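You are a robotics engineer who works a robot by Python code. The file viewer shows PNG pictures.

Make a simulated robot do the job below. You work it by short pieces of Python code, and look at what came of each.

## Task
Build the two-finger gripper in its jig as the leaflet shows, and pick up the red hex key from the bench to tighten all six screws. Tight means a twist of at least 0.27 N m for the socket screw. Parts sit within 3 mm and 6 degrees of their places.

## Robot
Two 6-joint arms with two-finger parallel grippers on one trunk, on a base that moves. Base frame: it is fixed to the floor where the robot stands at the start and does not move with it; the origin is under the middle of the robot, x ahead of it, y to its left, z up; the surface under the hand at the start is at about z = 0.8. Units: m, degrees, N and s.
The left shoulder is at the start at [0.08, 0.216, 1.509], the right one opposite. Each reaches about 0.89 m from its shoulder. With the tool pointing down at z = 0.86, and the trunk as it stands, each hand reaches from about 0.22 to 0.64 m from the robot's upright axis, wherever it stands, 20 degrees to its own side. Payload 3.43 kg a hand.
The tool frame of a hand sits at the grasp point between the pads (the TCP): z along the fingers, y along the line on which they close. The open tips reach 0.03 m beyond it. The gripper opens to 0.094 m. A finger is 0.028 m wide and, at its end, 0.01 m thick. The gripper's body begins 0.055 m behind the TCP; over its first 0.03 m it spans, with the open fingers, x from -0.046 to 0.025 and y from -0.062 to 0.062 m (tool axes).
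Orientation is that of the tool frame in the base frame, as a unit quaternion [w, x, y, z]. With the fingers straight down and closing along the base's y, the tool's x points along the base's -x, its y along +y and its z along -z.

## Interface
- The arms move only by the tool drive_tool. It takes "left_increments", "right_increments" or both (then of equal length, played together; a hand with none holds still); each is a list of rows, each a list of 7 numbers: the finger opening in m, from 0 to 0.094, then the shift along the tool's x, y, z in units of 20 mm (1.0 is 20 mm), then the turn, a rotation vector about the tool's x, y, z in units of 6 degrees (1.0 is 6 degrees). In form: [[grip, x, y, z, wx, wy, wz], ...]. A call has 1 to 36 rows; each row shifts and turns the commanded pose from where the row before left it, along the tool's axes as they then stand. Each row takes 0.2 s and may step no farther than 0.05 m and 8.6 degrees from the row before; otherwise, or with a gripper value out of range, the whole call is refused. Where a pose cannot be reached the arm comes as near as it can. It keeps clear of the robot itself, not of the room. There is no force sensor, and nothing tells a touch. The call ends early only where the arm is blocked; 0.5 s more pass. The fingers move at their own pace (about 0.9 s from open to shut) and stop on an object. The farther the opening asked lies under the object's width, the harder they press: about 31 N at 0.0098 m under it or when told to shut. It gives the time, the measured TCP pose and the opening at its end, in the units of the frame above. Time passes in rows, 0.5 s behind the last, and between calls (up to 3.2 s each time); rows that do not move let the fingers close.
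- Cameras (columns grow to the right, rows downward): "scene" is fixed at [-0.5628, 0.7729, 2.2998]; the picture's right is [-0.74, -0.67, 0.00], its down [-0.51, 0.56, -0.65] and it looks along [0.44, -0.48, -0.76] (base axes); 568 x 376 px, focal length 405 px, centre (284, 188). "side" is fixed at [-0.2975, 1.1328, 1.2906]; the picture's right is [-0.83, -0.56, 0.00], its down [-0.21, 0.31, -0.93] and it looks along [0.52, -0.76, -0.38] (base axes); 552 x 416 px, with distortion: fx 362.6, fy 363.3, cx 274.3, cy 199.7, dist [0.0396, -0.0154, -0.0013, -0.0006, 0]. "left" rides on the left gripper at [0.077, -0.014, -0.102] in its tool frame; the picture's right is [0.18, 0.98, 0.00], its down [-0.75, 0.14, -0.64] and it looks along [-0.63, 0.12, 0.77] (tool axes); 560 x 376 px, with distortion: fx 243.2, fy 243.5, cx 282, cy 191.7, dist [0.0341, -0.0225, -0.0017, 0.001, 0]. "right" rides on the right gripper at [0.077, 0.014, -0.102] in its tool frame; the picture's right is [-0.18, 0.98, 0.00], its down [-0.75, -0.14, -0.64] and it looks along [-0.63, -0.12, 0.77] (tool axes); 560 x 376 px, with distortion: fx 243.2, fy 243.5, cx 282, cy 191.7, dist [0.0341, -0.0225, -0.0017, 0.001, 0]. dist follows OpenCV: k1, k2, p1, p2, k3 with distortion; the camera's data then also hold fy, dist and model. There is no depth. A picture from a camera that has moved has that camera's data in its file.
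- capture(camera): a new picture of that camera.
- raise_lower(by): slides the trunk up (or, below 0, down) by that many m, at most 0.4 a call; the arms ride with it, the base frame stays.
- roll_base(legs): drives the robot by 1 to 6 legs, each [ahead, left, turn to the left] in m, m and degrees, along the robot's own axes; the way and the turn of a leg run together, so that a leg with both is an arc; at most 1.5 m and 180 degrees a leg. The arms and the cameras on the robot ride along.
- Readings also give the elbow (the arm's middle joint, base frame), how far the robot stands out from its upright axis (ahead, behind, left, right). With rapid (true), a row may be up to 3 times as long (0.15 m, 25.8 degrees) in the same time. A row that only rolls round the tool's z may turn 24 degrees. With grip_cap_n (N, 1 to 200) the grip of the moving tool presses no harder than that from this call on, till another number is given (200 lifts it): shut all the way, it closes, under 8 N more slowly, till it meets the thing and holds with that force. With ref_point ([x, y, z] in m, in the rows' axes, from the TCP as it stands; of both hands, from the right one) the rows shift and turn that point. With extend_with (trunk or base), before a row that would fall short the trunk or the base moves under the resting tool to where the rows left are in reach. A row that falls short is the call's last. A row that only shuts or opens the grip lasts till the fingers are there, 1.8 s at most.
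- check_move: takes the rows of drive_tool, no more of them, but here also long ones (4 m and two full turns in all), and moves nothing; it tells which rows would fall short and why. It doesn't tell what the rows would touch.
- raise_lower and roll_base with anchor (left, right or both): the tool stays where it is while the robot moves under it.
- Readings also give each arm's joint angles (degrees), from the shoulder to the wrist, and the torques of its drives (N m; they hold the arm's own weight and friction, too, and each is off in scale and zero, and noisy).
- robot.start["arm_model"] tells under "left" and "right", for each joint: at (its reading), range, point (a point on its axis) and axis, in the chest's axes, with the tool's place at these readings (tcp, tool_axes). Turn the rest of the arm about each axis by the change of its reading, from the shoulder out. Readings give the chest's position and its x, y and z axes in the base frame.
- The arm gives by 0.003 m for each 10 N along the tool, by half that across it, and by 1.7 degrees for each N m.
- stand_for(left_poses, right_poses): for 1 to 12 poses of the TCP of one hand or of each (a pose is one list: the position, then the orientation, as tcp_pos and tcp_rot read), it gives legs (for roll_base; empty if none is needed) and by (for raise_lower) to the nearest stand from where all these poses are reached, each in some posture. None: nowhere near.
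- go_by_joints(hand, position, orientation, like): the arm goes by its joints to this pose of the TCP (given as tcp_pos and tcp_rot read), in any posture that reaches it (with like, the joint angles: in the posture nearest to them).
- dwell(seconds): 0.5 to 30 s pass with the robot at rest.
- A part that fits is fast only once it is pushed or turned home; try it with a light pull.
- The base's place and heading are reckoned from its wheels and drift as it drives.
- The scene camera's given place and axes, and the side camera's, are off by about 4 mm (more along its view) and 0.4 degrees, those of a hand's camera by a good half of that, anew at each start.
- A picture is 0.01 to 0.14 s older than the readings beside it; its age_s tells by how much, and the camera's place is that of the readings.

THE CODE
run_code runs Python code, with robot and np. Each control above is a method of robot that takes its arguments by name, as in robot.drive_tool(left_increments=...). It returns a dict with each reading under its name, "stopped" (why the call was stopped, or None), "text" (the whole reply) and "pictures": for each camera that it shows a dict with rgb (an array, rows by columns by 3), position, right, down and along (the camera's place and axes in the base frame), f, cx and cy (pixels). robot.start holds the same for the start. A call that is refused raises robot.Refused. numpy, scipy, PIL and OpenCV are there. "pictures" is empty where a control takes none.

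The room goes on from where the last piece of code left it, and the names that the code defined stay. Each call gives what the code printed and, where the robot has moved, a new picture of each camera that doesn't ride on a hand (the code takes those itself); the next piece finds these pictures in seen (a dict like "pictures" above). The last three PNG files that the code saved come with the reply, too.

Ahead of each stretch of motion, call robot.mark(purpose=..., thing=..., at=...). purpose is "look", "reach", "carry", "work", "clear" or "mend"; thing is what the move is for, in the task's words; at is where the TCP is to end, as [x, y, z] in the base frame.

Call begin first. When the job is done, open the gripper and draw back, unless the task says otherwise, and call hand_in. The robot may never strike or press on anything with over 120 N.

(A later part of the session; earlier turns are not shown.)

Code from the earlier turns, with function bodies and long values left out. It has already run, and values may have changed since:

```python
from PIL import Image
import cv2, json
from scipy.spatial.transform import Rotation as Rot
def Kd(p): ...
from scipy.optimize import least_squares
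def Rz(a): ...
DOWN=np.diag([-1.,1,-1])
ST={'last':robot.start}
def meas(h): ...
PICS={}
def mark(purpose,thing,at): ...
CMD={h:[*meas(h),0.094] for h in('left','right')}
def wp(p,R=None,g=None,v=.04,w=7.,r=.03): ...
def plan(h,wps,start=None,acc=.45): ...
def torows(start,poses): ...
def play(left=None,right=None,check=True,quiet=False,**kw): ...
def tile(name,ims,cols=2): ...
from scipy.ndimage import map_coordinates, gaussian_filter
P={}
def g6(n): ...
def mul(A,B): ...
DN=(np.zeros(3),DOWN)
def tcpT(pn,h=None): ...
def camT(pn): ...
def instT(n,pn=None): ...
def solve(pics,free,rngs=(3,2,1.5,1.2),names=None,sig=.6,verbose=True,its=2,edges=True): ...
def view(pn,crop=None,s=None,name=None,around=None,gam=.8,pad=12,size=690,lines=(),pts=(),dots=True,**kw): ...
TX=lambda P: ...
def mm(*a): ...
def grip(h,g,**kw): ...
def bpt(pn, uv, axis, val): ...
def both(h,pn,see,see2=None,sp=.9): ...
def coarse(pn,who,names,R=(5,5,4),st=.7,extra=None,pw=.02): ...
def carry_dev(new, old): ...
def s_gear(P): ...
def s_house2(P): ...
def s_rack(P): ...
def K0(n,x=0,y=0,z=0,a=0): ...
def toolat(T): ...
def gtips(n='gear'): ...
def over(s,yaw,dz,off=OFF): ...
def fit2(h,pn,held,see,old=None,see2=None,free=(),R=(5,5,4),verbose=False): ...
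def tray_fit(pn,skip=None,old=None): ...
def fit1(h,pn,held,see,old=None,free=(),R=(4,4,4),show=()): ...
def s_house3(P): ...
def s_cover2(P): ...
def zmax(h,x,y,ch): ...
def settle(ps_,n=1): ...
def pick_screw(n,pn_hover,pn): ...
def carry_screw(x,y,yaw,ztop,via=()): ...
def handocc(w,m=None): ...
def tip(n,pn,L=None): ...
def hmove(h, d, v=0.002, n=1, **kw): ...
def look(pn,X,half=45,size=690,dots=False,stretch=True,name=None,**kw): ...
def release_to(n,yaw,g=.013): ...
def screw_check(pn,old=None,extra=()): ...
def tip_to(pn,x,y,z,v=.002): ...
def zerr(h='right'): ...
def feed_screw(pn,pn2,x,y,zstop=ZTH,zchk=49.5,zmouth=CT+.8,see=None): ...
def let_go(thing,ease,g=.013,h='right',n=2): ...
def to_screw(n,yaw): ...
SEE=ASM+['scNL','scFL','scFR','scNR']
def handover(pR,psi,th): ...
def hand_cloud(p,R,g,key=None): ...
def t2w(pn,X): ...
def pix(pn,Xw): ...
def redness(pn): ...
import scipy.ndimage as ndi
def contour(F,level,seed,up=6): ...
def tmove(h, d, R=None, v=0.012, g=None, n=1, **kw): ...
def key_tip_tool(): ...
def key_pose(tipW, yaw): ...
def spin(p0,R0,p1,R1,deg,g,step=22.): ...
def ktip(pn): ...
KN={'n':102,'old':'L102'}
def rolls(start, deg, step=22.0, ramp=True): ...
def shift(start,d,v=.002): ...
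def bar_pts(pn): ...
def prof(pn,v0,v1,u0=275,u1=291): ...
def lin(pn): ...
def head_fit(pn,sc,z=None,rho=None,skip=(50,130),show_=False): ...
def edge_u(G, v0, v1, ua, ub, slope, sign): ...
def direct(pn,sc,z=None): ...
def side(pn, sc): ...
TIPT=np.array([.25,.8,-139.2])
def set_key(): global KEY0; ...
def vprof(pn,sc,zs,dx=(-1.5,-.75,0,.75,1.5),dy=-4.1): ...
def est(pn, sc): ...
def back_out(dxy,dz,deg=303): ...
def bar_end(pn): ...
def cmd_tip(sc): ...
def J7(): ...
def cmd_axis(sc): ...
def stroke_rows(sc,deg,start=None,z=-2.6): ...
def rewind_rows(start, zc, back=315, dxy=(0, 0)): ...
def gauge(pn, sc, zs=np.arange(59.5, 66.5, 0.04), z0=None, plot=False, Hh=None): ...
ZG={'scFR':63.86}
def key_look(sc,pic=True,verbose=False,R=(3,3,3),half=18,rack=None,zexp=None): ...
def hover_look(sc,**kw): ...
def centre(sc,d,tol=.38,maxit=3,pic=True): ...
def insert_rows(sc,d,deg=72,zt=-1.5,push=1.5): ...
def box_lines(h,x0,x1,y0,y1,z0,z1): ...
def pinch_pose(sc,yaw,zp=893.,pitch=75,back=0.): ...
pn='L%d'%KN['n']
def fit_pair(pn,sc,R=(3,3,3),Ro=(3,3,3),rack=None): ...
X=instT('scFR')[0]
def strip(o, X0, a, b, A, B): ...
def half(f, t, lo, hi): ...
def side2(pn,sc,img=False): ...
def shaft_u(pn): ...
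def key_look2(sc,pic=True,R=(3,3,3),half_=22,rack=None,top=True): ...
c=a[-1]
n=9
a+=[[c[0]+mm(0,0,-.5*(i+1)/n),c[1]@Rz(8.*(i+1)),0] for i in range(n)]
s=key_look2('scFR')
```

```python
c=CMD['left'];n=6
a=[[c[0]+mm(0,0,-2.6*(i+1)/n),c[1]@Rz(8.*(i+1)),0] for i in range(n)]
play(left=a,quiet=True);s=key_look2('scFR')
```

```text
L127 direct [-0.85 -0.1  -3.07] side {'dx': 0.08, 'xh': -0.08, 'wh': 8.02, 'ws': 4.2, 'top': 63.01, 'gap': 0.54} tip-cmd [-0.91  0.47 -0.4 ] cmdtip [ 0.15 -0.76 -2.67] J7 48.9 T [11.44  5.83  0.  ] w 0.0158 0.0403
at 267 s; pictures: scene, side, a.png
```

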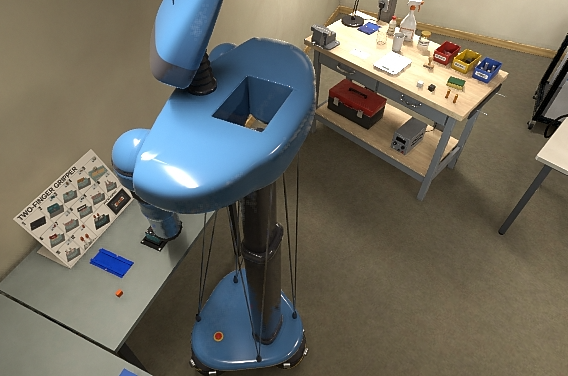

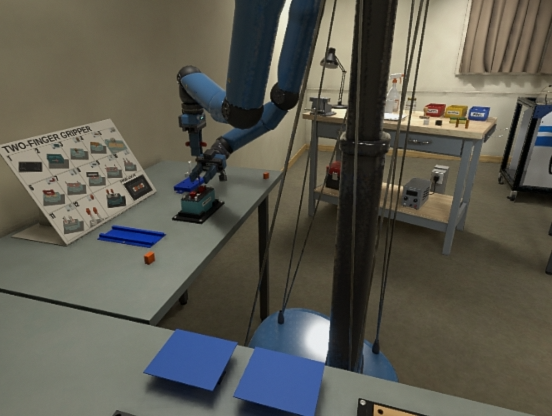

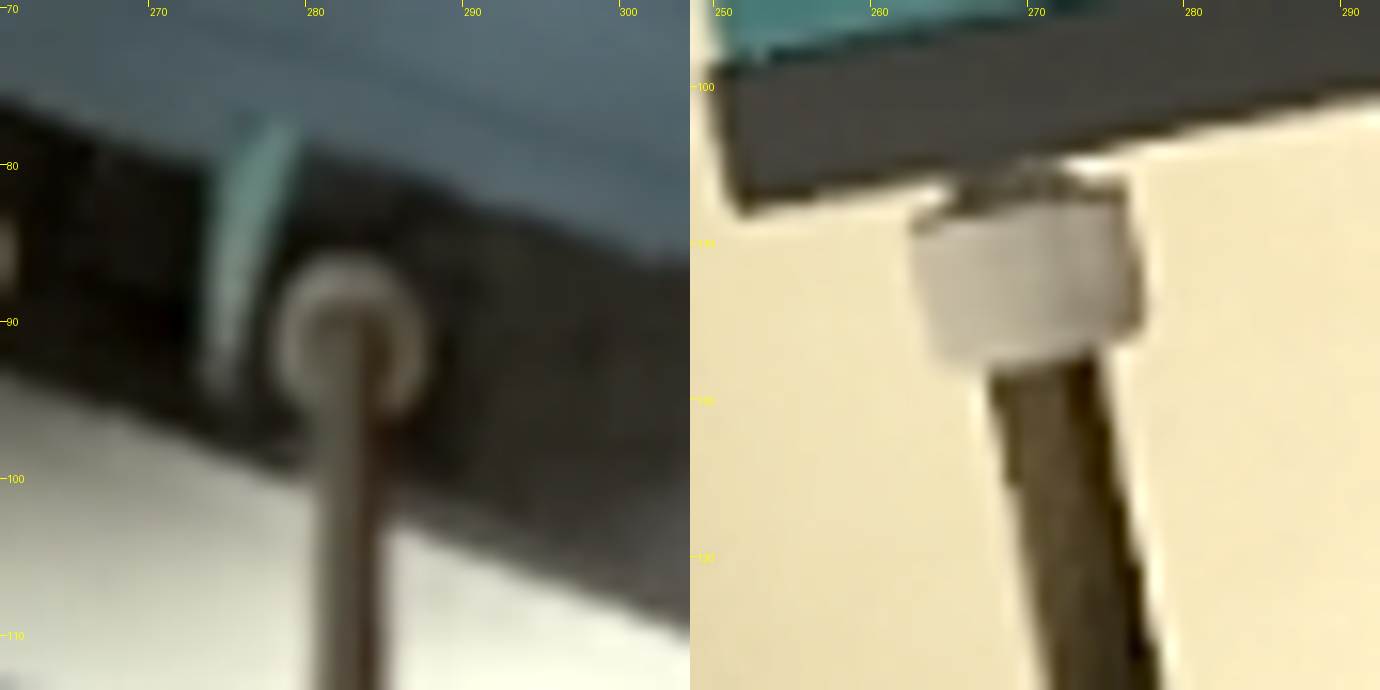

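```python
def shaft_in_right(pn,sc,s):
    o=pn+'o';T=tcpT(o);c=instT(sc)[0]+s['a']*(s['xh']+s['dx']);X=np.array([c[0],c[1],T[0][2]+T[1][2]@[4,0,23]])
    return T[1].T@(X-T[0]),T[1].T@[0,0,1.]
print(shaft_in_right(KN['old'],'scFR',s))
o=KN['old']+'o';print(PICS[o]['see'])
a=rolls(CMD['left'],J7()+171,step=23.5);a2=rolls([a[-1][0],a[-1][1],.094],-342,step=23.5)
r=robot.check_move(left_increments=torows(CMD['left'],a+a2));print(r['text'])
T=tcpT(o);pts=[T[0]+T[1]@[14,y,30.7] for y in(-20.15,20.15)]+[T[0]+T[1]@[14,y,10] for y in(-20.15,20.15)]
view(o,crop=(215,90,345,190),size=1200,dots=False,name='a.png',pts=pix(o,pts),lines=[pix(o,[T[0]+T[1]@[x,0,23-(4-x)*.268] for x in(-30,20)])])
```

```text
(array([ 3.9262, -0.3521, 23.2718]), array([-0.9645, -0.0017, -0.2639]))
['house', 'jig', 'cover', 'gear', 'rackL', 'rackR', 'pinR', 'pinL', 'scNL', 'scFL', 'scFR', 'scNR', 'key']
every row is in reach
at 267 s; pictures: scene, side, a.png
```

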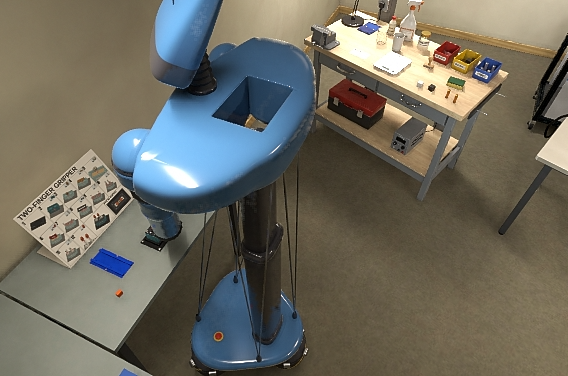

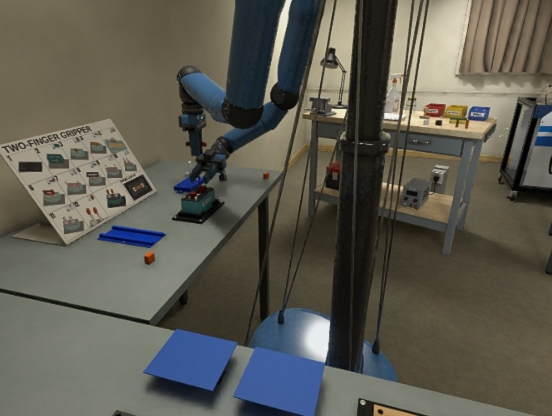

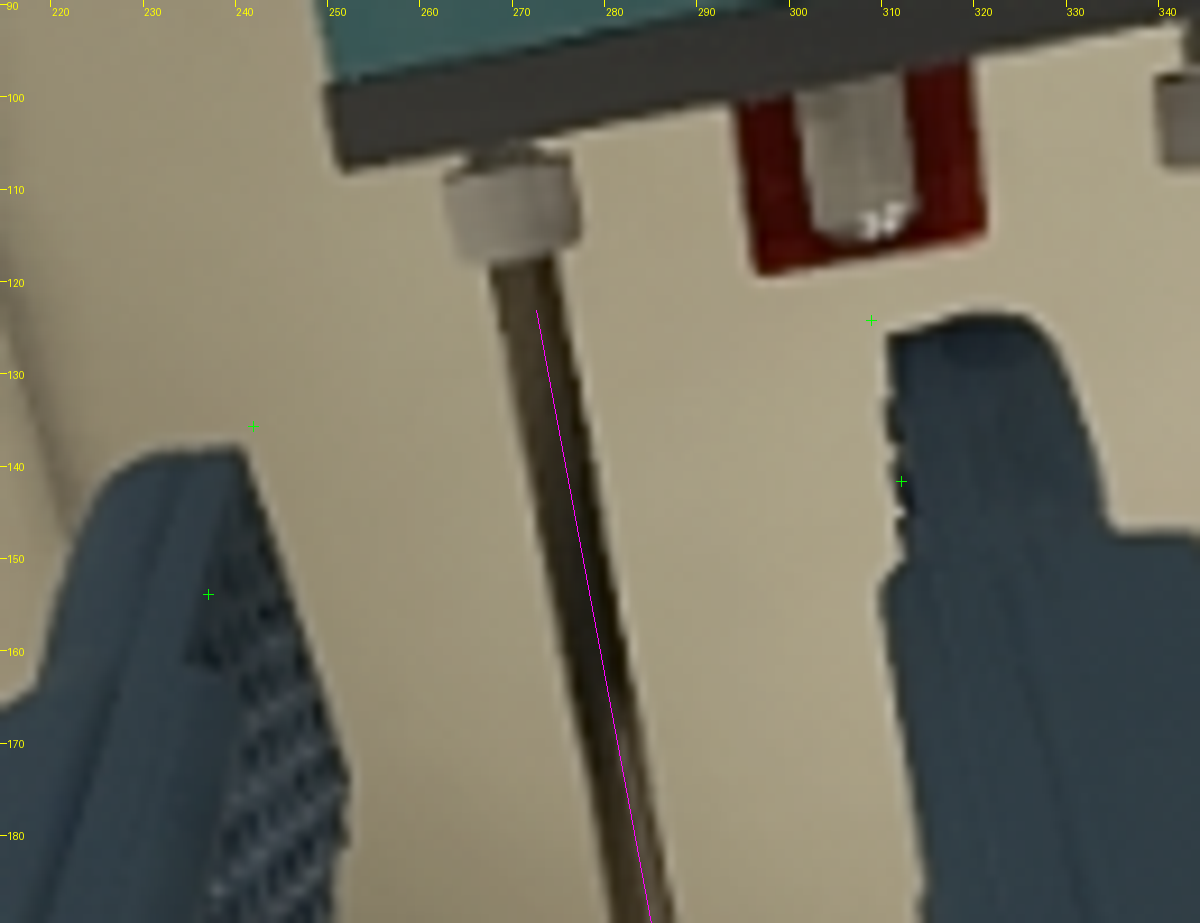

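```python
GP=.0026
def stroke(deg,dz=None,dxy=(0,0),first=8.):
    c=CMD['left'];dz=-deg/360*.8 if dz is None else dz;p=c[0]+mm(dxy[0],dxy[1],dz);f=min(first,deg);a=[[p,c[1]@Rz(f),0]]
    if deg>f:
        n=int(np.ceil((deg-f)/23.7+.35));w=np.ones(n);w[-1]=.65 if n>1 else 1;a+=[[p,a[0][1]@Rz(x),0] for x in np.cumsum(w)/w.sum()*(deg-f)]
    return a
deg=J7()+170.5;a=stroke(deg);c=CMD['right'];pr2=c[0]+c[1]@mm(0,-.3,0)
b=[[pr2,c[1],.012]]*(len(a)-1)+[[pr2,c[1],GP]]*2
play(left=a,right=b,quiet=True);TURN={'scFR':deg}
s=key_look2('scFR');print(ST['last']['right_joint torques'],shaft_in_right(KN['old'],'scFR',s))
```

```text
L128 direct [-0.24 -1.17 -2.98] side {'dx': 0.05, 'xh': 0.01, 'wh': 8.1, 'ws': 4.05, 'top': 62.21, 'gap': 1.21} tip-cmd [ 0.25  1.17 -0.61] cmdtip [-0.48 -2.35 -2.36] J7 -170.3 T [11.15  6.25 -0.03] w 0.0158 0.0037
[0.02, 9.17, 0.74, 4.99, 0.93, -0.04, 0.04] (array([ 3.9316, -0.2004, 23.257 ]), array([-0.9666,  0.001 , -0.2564]))
at 269 s; pictures: scene, side, a.png
```

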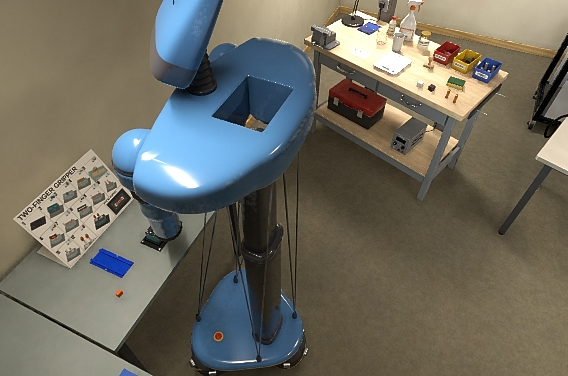

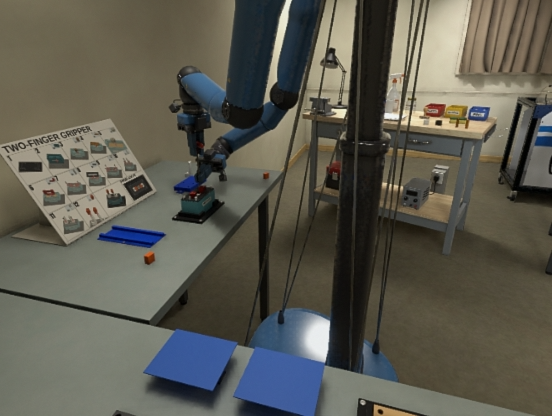

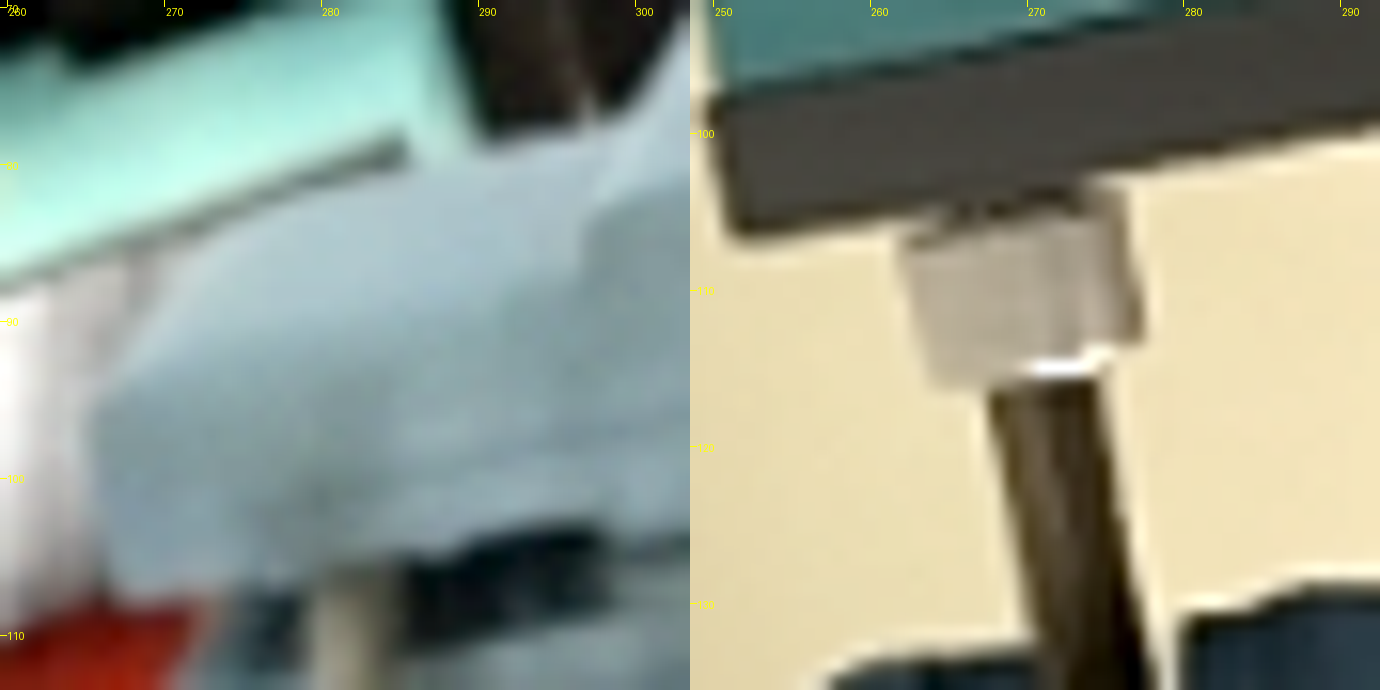

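```python
def bar_xy(pn,z=None):
    z=TIPT[2]+146.6 if z is None else z
    F=redness(pn);best=None
    for x in(-20,-10,-28,0):
        for y in(0,3,-3,6,-6):
            uv=pix(pn,t2w(pn,[x,y,z+3]))[0]
            if best is None and F[int(uv[1]),int(uv[0])]>.45:best=uv
    cB=contour(F,.3,best);X=bpt(pn,cB,2,z);out=[]
    for x0 in(-24,-16,-8,0):
        m=abs(X[:,0]-x0)<1
        if m.any():out.append([x0,(X[m,1].min()+X[m,1].max())/2,X[m,1].max()-X[m,1].min()])
    return np.round(out,1).tolist(),X[:,0].min().round(1)
print(bar_xy('L128'))
grip('left',.094,quiet=True)
both('left','L129',SEE,sp=1.3);KN['n']=129
print(bar_xy('L129'),ST['last']['left_gripper_width'],ST['last']['right_gripper_width'])
tile('a.png',[view(k,crop=(130,0,430,240),size=700,dots=False) for k in('L129','L129o')])
```

```text
([[-24.0, 0.3, 10.6], [-16.0, 0.4, 11.7], [-8.0, 0.9, 10.6], [0.0, 2.5, 5.0]], np.float64(-36.4))
([[-24.0, -0.7, 10.8], [-16.0, -0.5, 10.7], [-8.0, -0.2, 10.1], [0.0, 0.1, 9.7]], np.float64(-38.0)) 0.094 0.0035
at 271 s; pictures: scene, side, a.png
```

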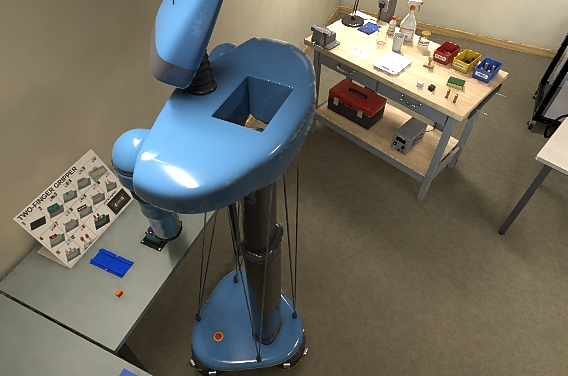

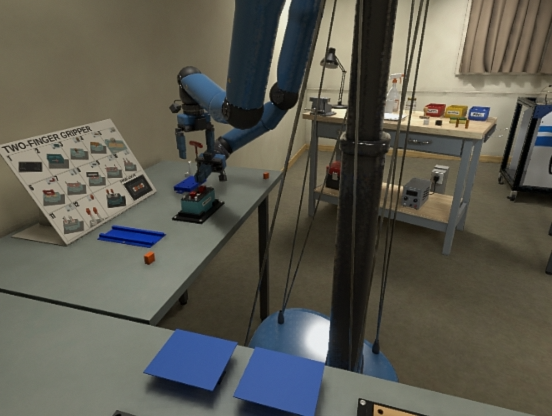

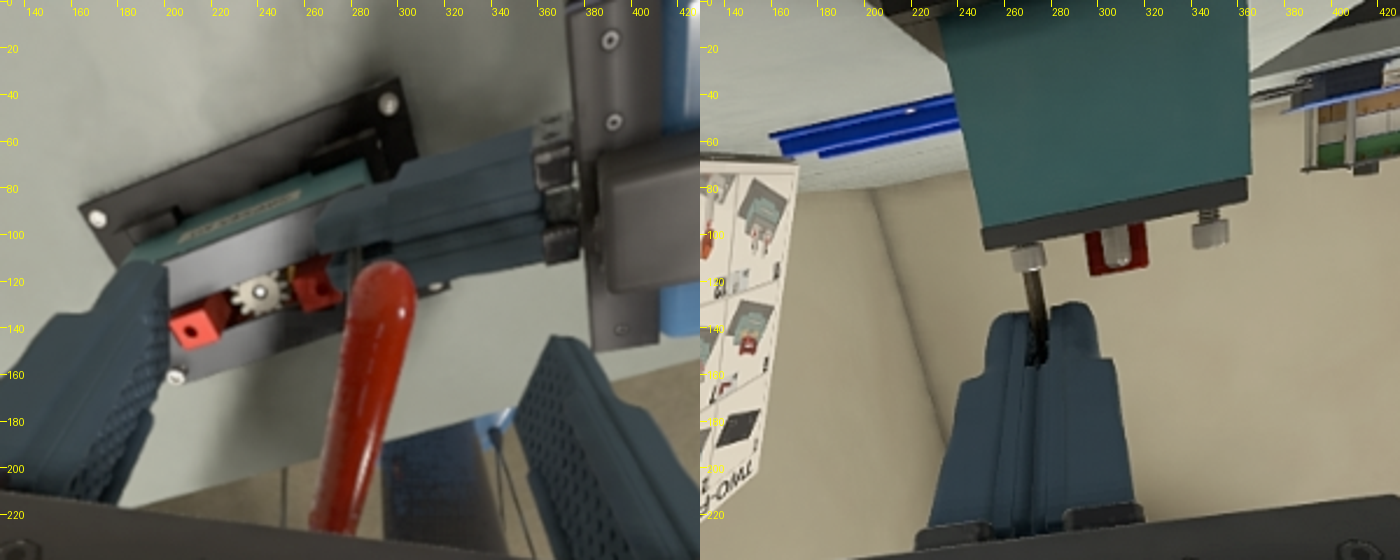

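```python
a=rolls(CMD['left'],-(170.5-J7()),step=23.8);print(len(a))
play(left=a,quiet=True)
both('left','L130',SEE,sp=1.3);KN['n']=130;print(bar_xy('L130'),J7())
grip('left',0,quiet=True);KN['old']='L128'
s=key_look2('scFR');print(bar_xy(KN['old']))
tile('b.png',[view(k,crop=(130,0,430,240),size=700,dots=False) for k in('L130',KN['old'])])
```

```text
16
([[-24.0, -10.5, 12.2], [-16.0, -7.5, 11.8], [-8.0, -4.4, 11.7], [0.0, -1.4, 11.8]], np.float64(-36.1)) 170.6
L131 direct [ 0.02 -2.08 -3.72] side {'dx': 0.1, 'xh': -0.03, 'wh': 8.16, 'ws': 4.24, 'top': 62.39, 'gap': 1.08} tip-cmd [ 0.61 -0.01 -1.19] cmdtip [-0.6  -2.07 -2.53] J7 170.5 T [12.42  7.16 -0.04] w 0.0156 0.0041
([[-24.0, 0.9, 10.7], [-16.0, 0.5, 11.9], [-8.0, 1.3, 11.0], [0.0, 1.4, 8.6]], np.float64(-37.6))
at 275 s; pictures: scene, side, a.png, b.png
```

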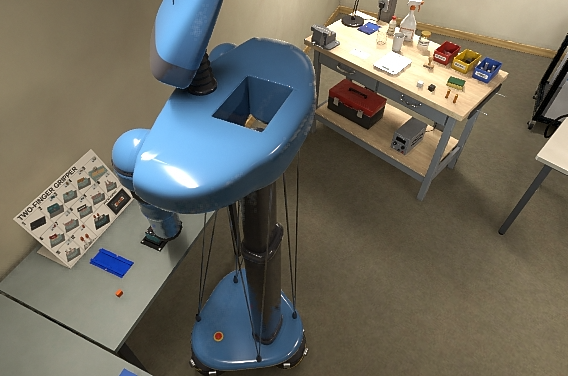

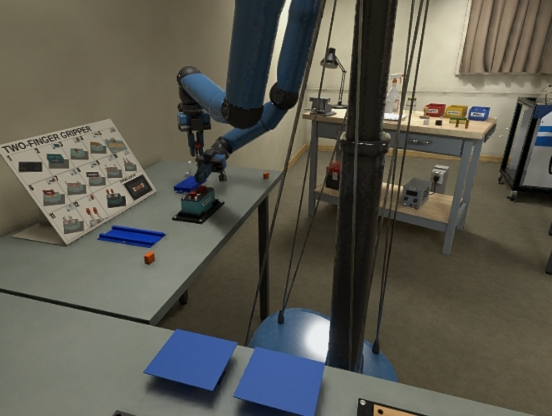

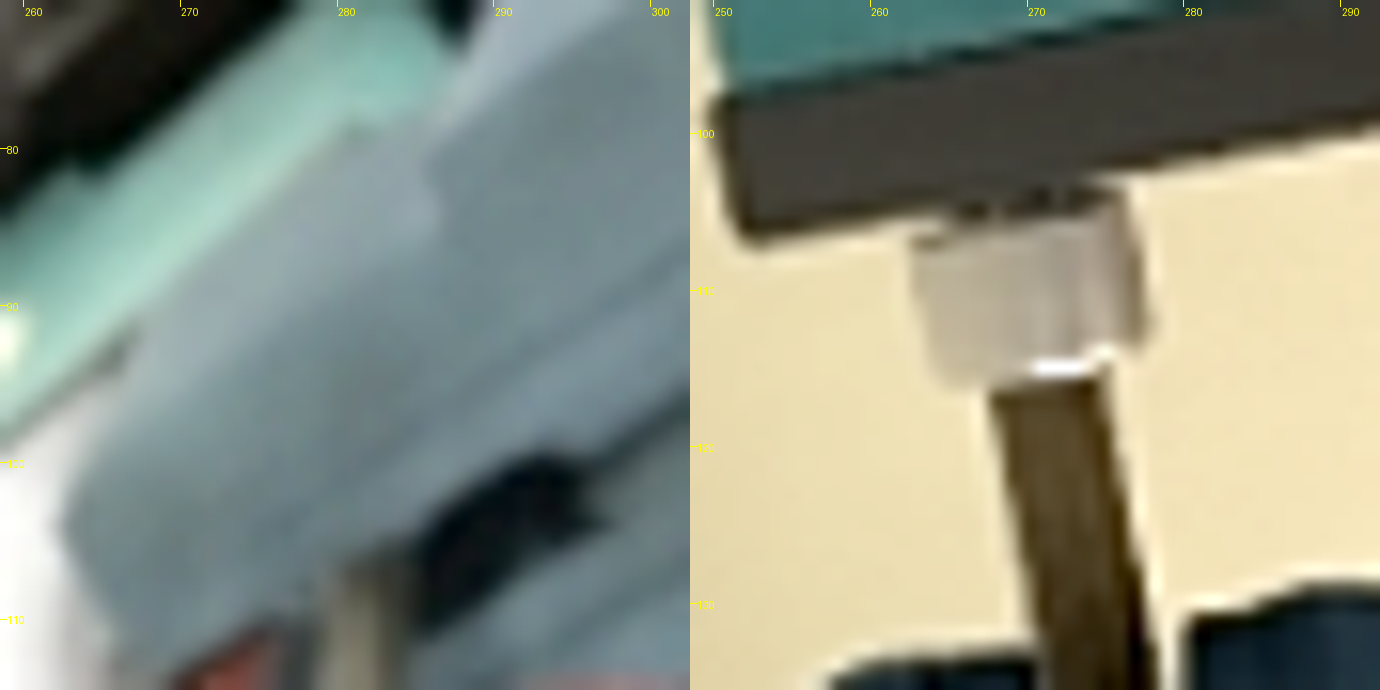

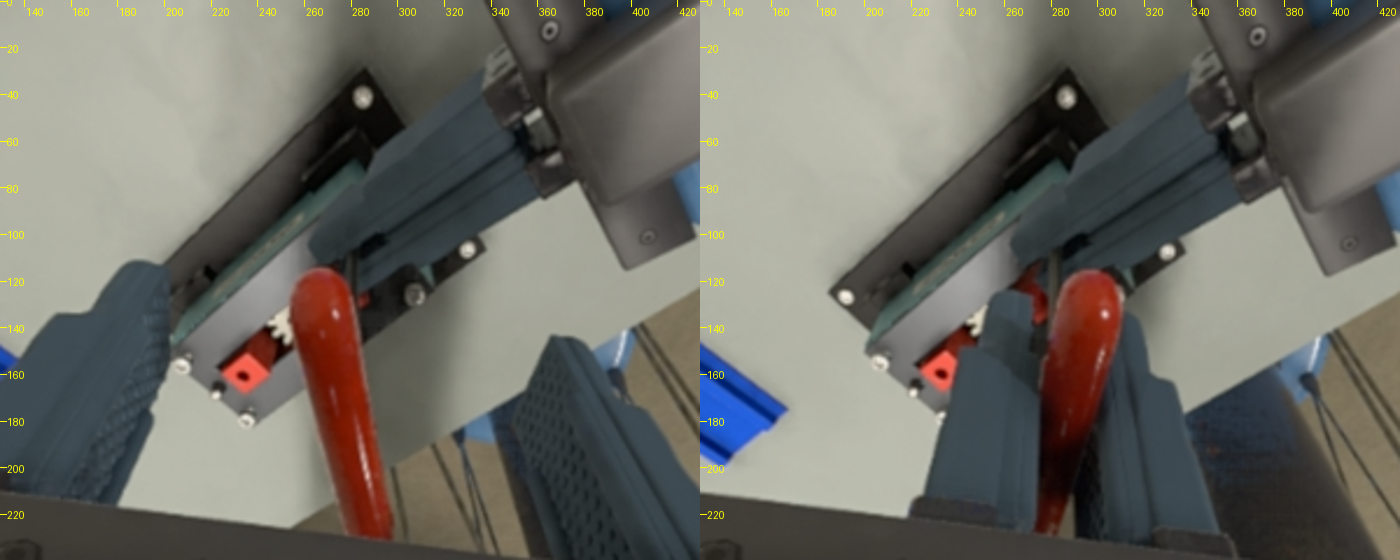

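```python
def regrip_rows(start,deg):
    p,R,g=start;a=[[p,R,.094]];a+=rolls(a[-1],-deg,step=23.8);return a+[[p,a[-1][1],0]]
def T7(): return ST['last']['left_joint torques'][6]
deg=J7()+170.5;play(left=stroke(deg,dxy=(-.1,.8)),quiet=True);print('T7',T7(),ST['last']['left_gripper_width'],J7())
if abs(T7())<.15:
    play(left=regrip_rows(CMD['left'],170.5-J7()),quiet=True);TURN['scFR']+=19+deg+19
s=key_look2('scFR');print(bar_xy(KN['old']))
```

```text
T7 -0.03 0.0155 -170.9
L132 direct [-0.04 -0.72 -3.24] side {'dx': 0.02, 'xh': 0.02, 'wh': 8.13, 'ws': 4.17, 'top': 61.69, 'gap': 0.95} tip-cmd [ 0.54  0.15 -0.64] cmdtip [-0.58 -0.87 -2.6 ] J7 171.2 T [11.38  6.61 -0.08] w 0.0156 0.0039
([[-24.0, 0.3, 10.4], [-16.0, 0.2, 11.7], [-8.0, 1.0, 10.5], [0.0, 1.3, 8.0]], np.float64(-38.3))
at 285 s; pictures: scene, side, a.png
```

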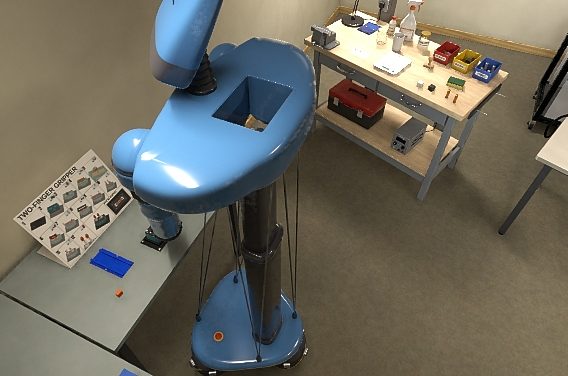

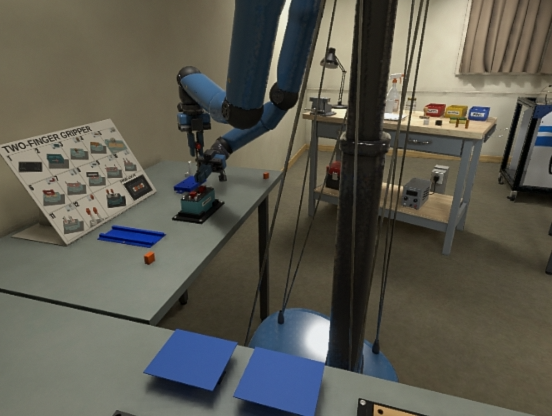

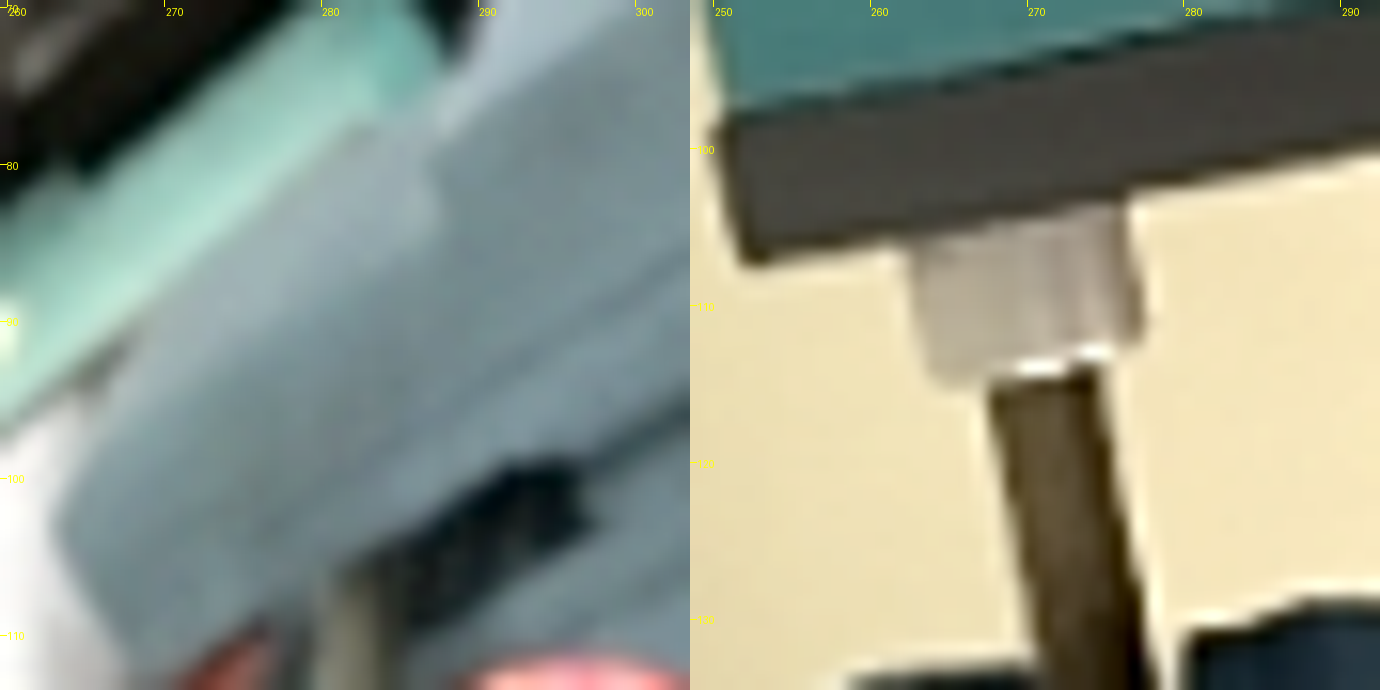

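```python
TLOG={}
def turn(deg,sc,dz=None):
    c=CMD['left']
    if deg>24:a=stroke(deg,dz=dz)
    else:a=[[c[0],c[1]@Rz(deg),0]]
    play(left=a,quiet=True);TURN[sc]=TURN.get(sc,0)+deg;r=ST['last'];ej=Rot.from_matrix(CMD['left'][1].T@meas('left')[1]).as_rotvec(degrees=True)[2]
    TLOG.setdefault(sc,[]).append((round(TURN[sc]),J7(),T7(),r['left_gripper_width'],round(ej,2)));print(TLOG[sc][-1]);return -T7()
t=turn(110,'scFR',dz=-.5)
while t<.13 and J7()>-150:t=turn(16,'scFR')
s=key_look2('scFR');print(bar_xy(KN['old']))
```

```text
(708, 69.0, -4.43, 0.0523, np.float64(-8.49))
L133 direct [ 5.43  4.52 -3.92] side {'dx': 4.77, 'xh': 0.08, 'wh': 8.09, 'ws': 5.39, 'top': 61.45, 'gap': 9.5} tip-cmd [ 4.85  4.11 -1.  ] cmdtip [ 0.58  0.41 -2.92] J7 69.0 T [10.28  6.39 -4.43] w 0.0523 0.0047
([[-24.0, -24.6, 35.7], [-16.0, -10.3, 57.2], [-8.0, 5.5, 40.0], [0.0, 20.3, 7.3]], np.float64(-31.1))
at 289 s; pictures: scene, side, a.png
```

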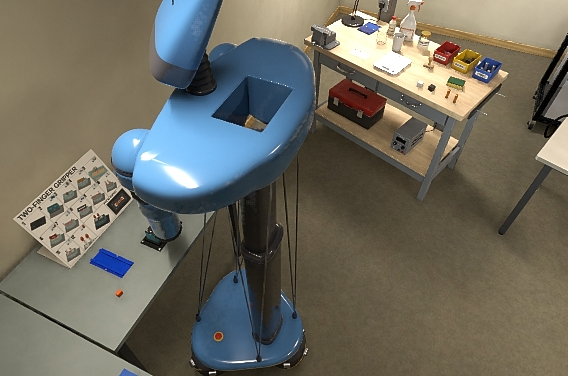

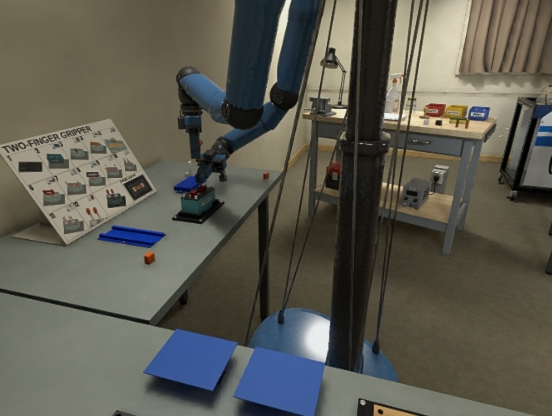

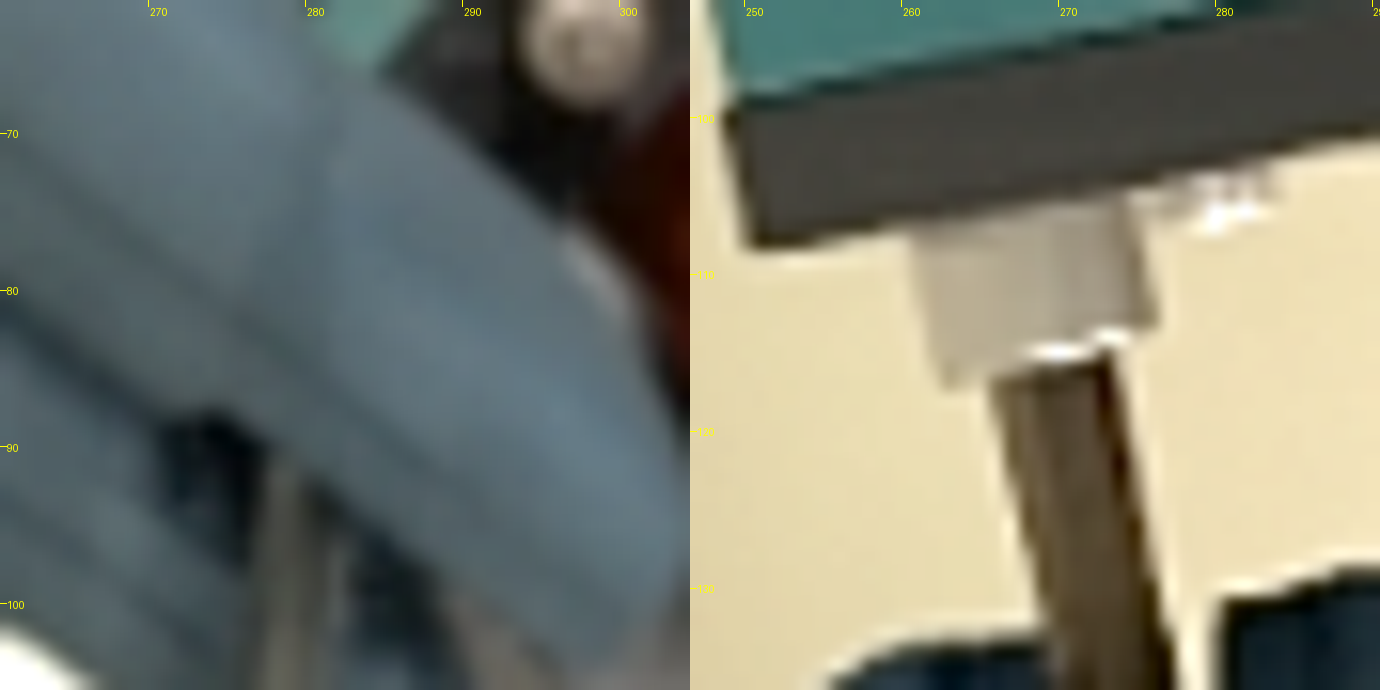

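```python
pn=KN['old'];F=redness(pn)
tile('a.png',[view(k,crop=(130,0,430,240),size=700,dots=False) for k in(pn,pn+'o')])
uv=np.argwhere((F>.55)&(np.arange(376)[:,None]>118)&(np.arange(376)[:,None]<225)&(np.arange(560)[None]>200)&(np.arange(560)[None]<330))[:,::-1]
X=bpt(pn,uv,2,9)[:,:2];m=X.mean(0);u,s_,vt=np.linalg.svd(X-m);print(m,np.degrees(np.arctan2(vt[0,1],vt[0,0])),s_/np.sqrt(len(X)))
print(ST['last']['text'])
```

```text
[-16.9401 -13.0191] -105.11080391835415 [17.9177  3.5542]
t: 286.5
left_tcp_pos: [0.567, 0.3298, 1.0044]
left_tcp_rot: [0.008, -0.406, 0.914, 0.002]
left_gripper_width: 0.0523
left_joint angles: [-39.6, 12.4, 0.0, 92.8, -0.8, -104.7, 69.0]
left_joint torques: [-8.27, 10.28, -0.04, 6.39, 2.8, -0.75, -4.43]
left_elbow: [0.2696, 0.4438, 1.1623]
right_tcp_pos: [0.5697, 0.3064, 0.9019]
right_tcp_rot: [-0.358, 0.641, -0.466, -0.494]
right_gripper_width: 0.0047
right_joint angles: [10.9, 7.5, 0.0, 50.6, 72.0, -90.8, -123.4]
right_joint torques: [0.29, 13.54, 0.87, 6.29, 1.56, 1.22, 0.08]
right_elbow: [0.3807, 0.086, 1.1529]
left joints allow a turn about the tool's z of: [230.0, -110.0]
trunk travel left (down, up): [-0.84, 0.0]
robot x, y, heading: [0.1549, 0.2476, 18.5]
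stands out: [0.466, 0.379, 0.371, 0.329]
chest position: [0.157, 0.2531, 1.5075]
chest axes: [[0.9489, 0.3156, -0.0001], [-0.3156, 0.9489, -0.0003], [-0.0001, 0.0003, 1.0]]
at 289 s; pictures: a.png
```

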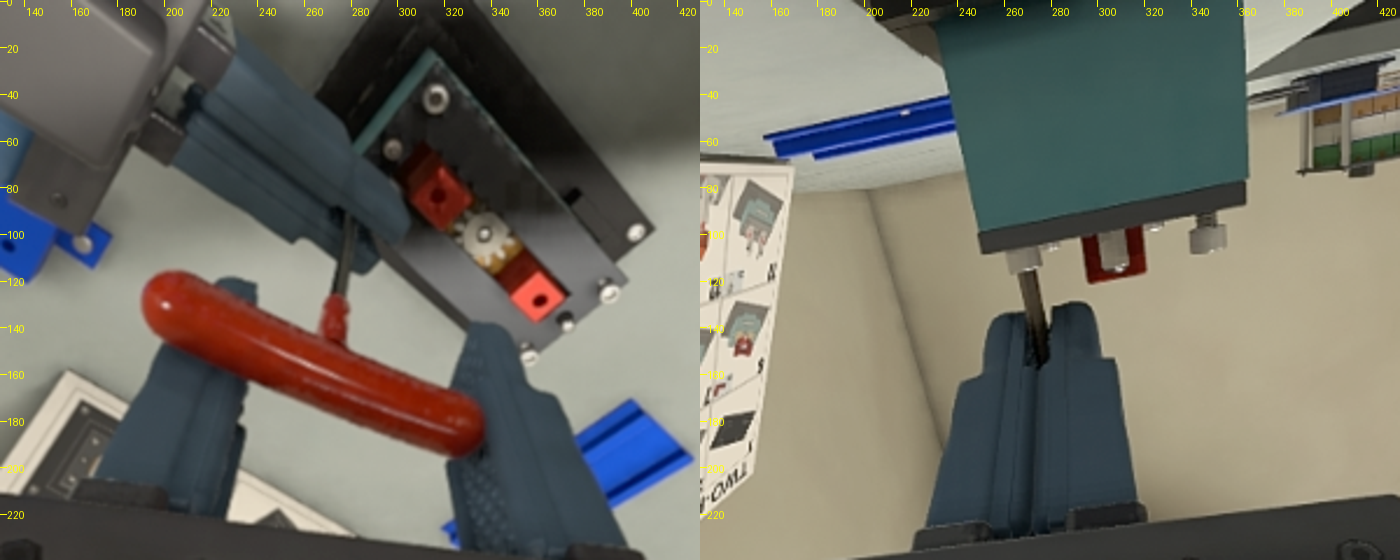

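```python
mark('mend','red hex key',CMD['left'][0])
c=CMD['left'];play(left=[[c[0],c[1]@Rz(-x),0] for x in(6,12,18,24,30)],quiet=True)
r=ST['last'];print(r['left_joint torques'],r['right_joint torques'],r['left_gripper_width'],r['right_gripper_width'],J7())
def bar_line(pn):
    F=redness(pn);m=((F>.5)&(np.arange(376)[:,None]>108)&(np.arange(376)[:,None]<228)).astype(np.uint8);m=cv2.morphologyEx(m,cv2.MORPH_OPEN,np.ones((13,13),np.uint8))
    lab,n=ndi.label(m);i=1+np.argmax(ndi.sum(m,lab,range(1,n+1)));uv=np.argwhere(lab==i)[:,::-1]
    X=bpt(pn,uv,2,9)[:,:2];m_=X.mean(0);vt=np.linalg.svd(X-m_,full_matrices=False)[2];d=vt[0]*np.sign(vt[0,0]);t=(X-m_)@d
    return dict(ang=round(np.degrees(np.arctan2(d[1],d[0])),1),off=round(m_@[-d[1],d[0]],1),ends=np.round([m_@d+t.min(),m_@d+t.max()],1))
both('left','L134',SEE,sp=1.3);KN['n']=134;print(bar_line('L133'),bar_line('L134'),bar_line('L130'),bar_line('L129'))
tile('a.png',[view(k,crop=(130,0,430,240),size=700,dots=False) for k in('L134','L134o')])
```

```text
[-2.41, 12.35, -0.19, 5.74, 1.27, 0.83, -0.67] [-1.65, 10.21, 0.83, 5.85, 1.33, 0.11, -0.01] 0.0288 0.0043 91.6
{'ang': np.float64(47.8), 'off': np.float64(-4.8), 'ends': array([-45.2, -29.1])} {'ang': np.float64(55.6), 'off': np.float64(9.1), 'ends': array([-47.9, -26.2])} {'ang': np.float64(19.4), 'off': np.float64(-1.2), 'ends': array([-25.7, -14.5])} {'ang': np.float64(-81.0), 'off': np.float64(-21.9), 'ends': array([-7.1,  1.3])}
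at 294 s; pictures: scene, side, a.png
```

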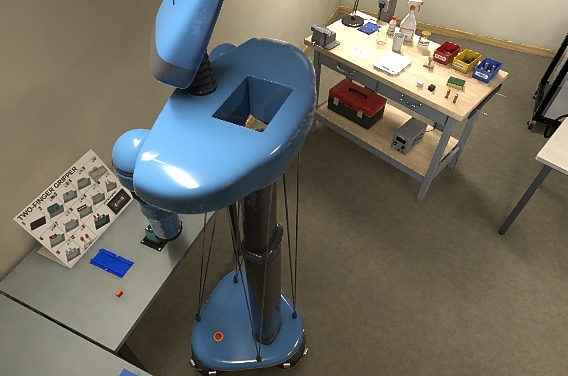

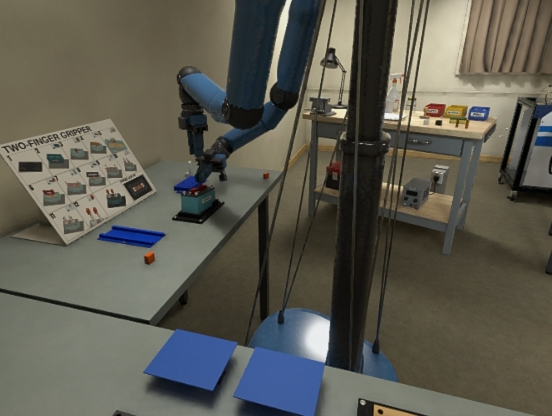

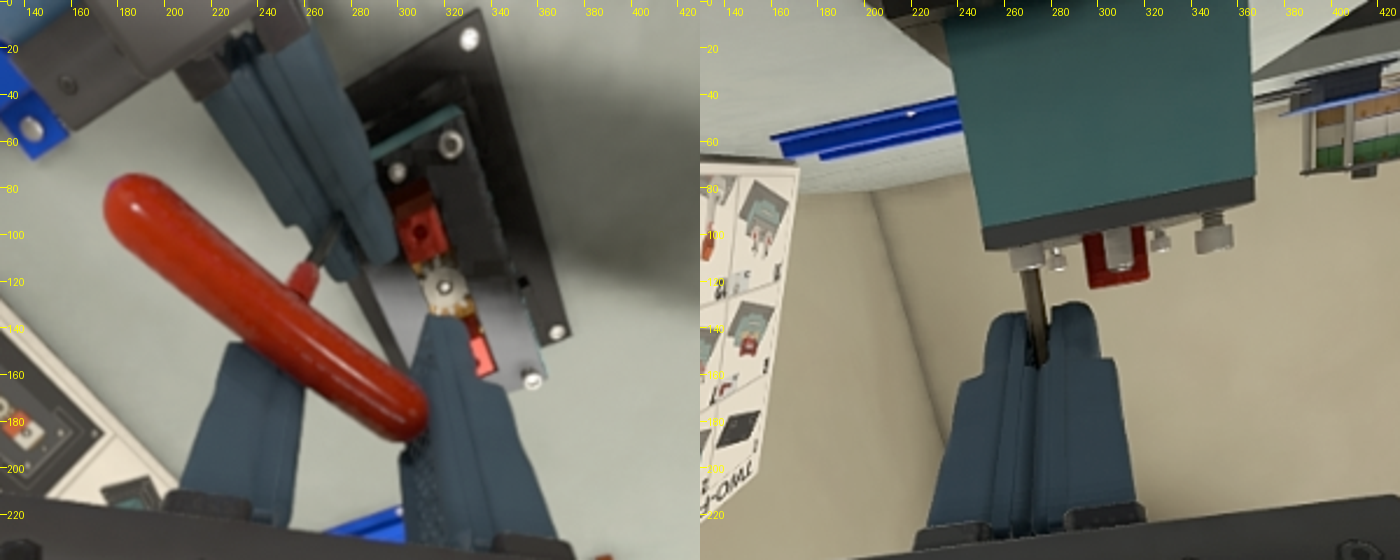

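```python
c=CMD['left'];play(left=[[c[0],c[1],g] for g in(.034,.040,.046,.052,.058,.066,.075,.085,.094,.094)],quiet=True)
r=ST['last'];print(r['left_joint torques'],r['right_joint torques'],r['left_gripper_width'],r['right_gripper_width'],J7())
both('left','L135',SEE,sp=1.3);KN['n']=135
tile('a.png',[view(k,crop=(130,0,430,240),size=700,dots=True) for k in('L135','L135o')])
```

```text
[-0.3, 12.03, 0.11, 7.36, 0.03, 0.05, -0.01] [1.64, 9.62, 0.43, 5.5, 0.77, 0.03, 0.08] 0.0941 0.004 90.9
at 300 s; pictures: scene, side, a.png
```

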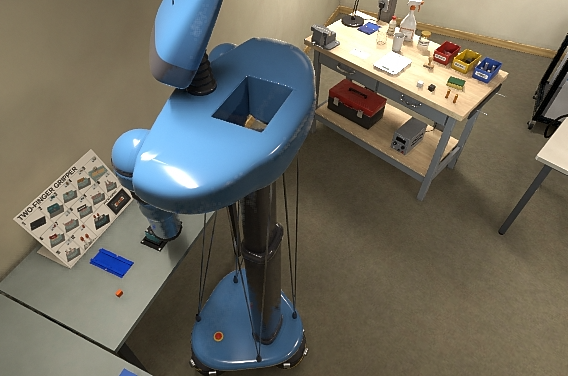

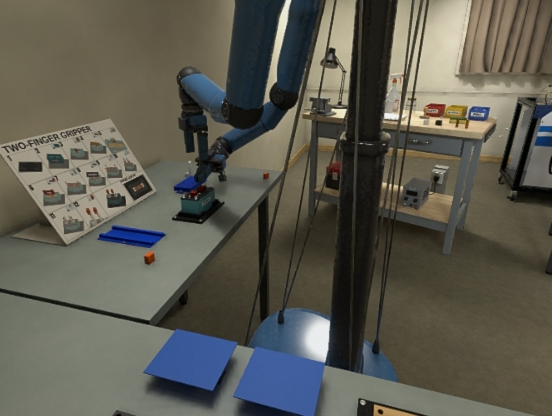

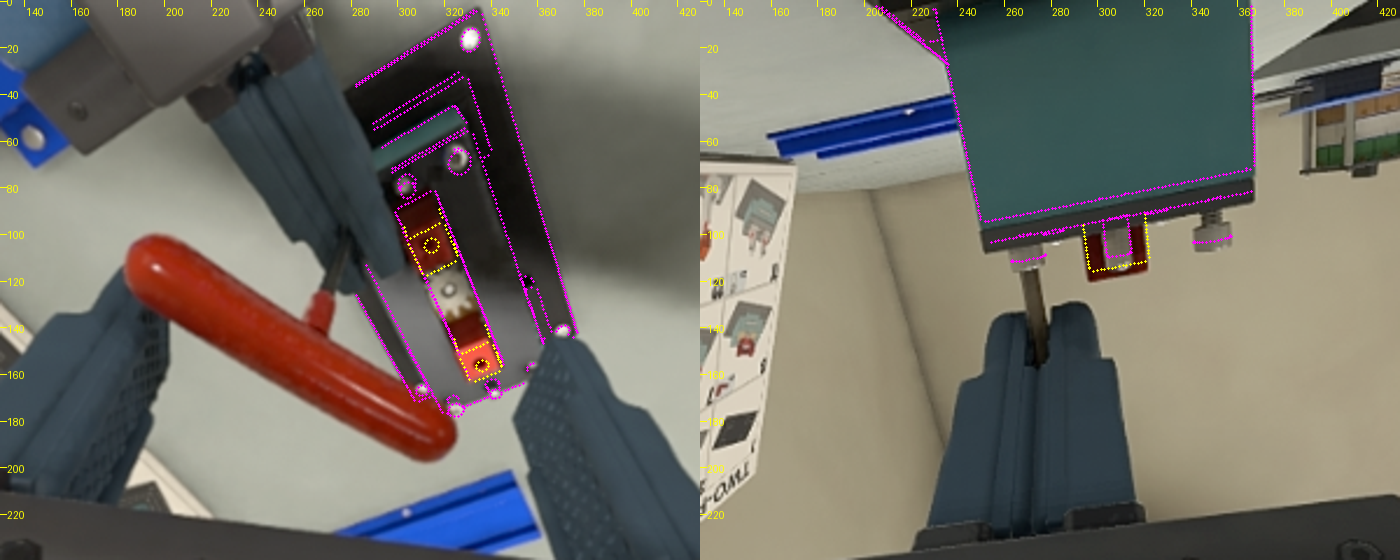

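```python
def bar_model(L=30.8,droop=2.5,h=1.6):
    x=np.linspace(-L,L,25);return np.array([[a,0,-droop*(a/L)**2+b] for a in x for b in(-h,0,h)])
def bar_contour(pn,seed):
    F=redness(pn);c=contour(F,.33,seed);return c[::6]
def bar_res(pn,c,T,M,r=5.2):
    X=M@T[1].T+T[0];C=camT(pn);K,d=Kd(PICS[pn]);n=cv2.undistortPoints(c.reshape(-1,1,2).astype(float),K,d).reshape(-1,2);v=np.c_[n,np.ones(len(n))]@C[1].T;v/=np.linalg.norm(v,axis=1)[:,None]
    D=X-C[0];dist=np.sqrt(np.maximum((D**2).sum(1)[None]-(v@D.T)**2,0));return dist.min(1)-r
# calibrate on the picture before the hand-over
c98=bar_contour('L98',(288,120));T0=mul(tcpT('L98'),DN)
f=lambda x:np.r_[bar_res('L98',c98,mul(T0,(np.array([x[0],x[1],-54.6]),Rz(x[2]))),bar_model(x[3],x[4],x[5]),x[6]),(x[0]+1.4)/.3,(x[4]-2.5)/1,(x[5]-1.6)/.5]
s_=least_squares(f,[-1.4,1.9,0,30.8,2.5,1.6,5.2],loss='soft_l1',f_scale=.3);print(s_.x.round(2),np.std(s_.fun).round(2));BM=bar_model(*s_.x[3:6]);BR=s_.x[6]
pn='L135';KN['old']='L132';fit_pair(pn,'scFR',R=(3,3,3),Ro=(3,3,3.5));print('house',g6('house').round(2))
P['scFR.z']=61.45;tipS=instT('scFR')[0]-[0,0,3.2];c=bar_contour(pn,(255,150))
def keyT(x):
    R=Rot.from_rotvec(np.radians([x[0],x[1],0])).as_matrix()@Rz(x[2]);return tipS+R@[0,0,146.6+x[3]],R
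yl=np.degrees(np.arctan2(*(tcpT(pn)[1]@DOWN)[[1,0],0]));print(yl)
s_=least_squares(lambda x:np.r_[np.clip(bar_res(pn,c,keyT(x),BM,BR),-3,3),x[3]/3],[7,0,yl+62,0],loss='cauchy',f_scale=.3);print(s_.x.round(2),np.median(abs(s_.fun)).round(2))
KT_=keyT(s_.x);print(KT_[0].round(1),tipS.round(1))
a=view(pn,crop=(160,70,360,220),size=700,dots=False,pts=pix(pn,BM[1::9]@KT_[1].T+KT_[0]),lines=[pix(pn,[KT_[0],tipS]),c]);b=look(pn+'o',tipS+[-18,0,5],half=60,dots=True);tile('a.png',[a,b])
print({k:np.round(v,2) for k,v in side2(pn,'scFR').items()})
```

```text
[-2.08  1.99 -0.29 29.06  2.74  1.48  4.85] 0.35
house [ 0.96 -1.32  0.03 -0.38  0.    0.01]
51.76260322815041
[  8.24  -0.28 120.5    1.33] 0.2
[ 412.1  -73.1 1011.8] [412.9 -51.9 865.4]
{'a': array([ 0.99, -0.12,  0.  ]), 'dx': np.float64(0.14), 'xh': np.float64(-0.14), 'wh': np.float64(7.94), 'ws': np.float64(4.34), 'top': np.float64(61.88), 'gap': np.float64(0.66), 'g': array([186.,  77., 263., 175.,  75.])}
at 300 s; pictures: a.png
```

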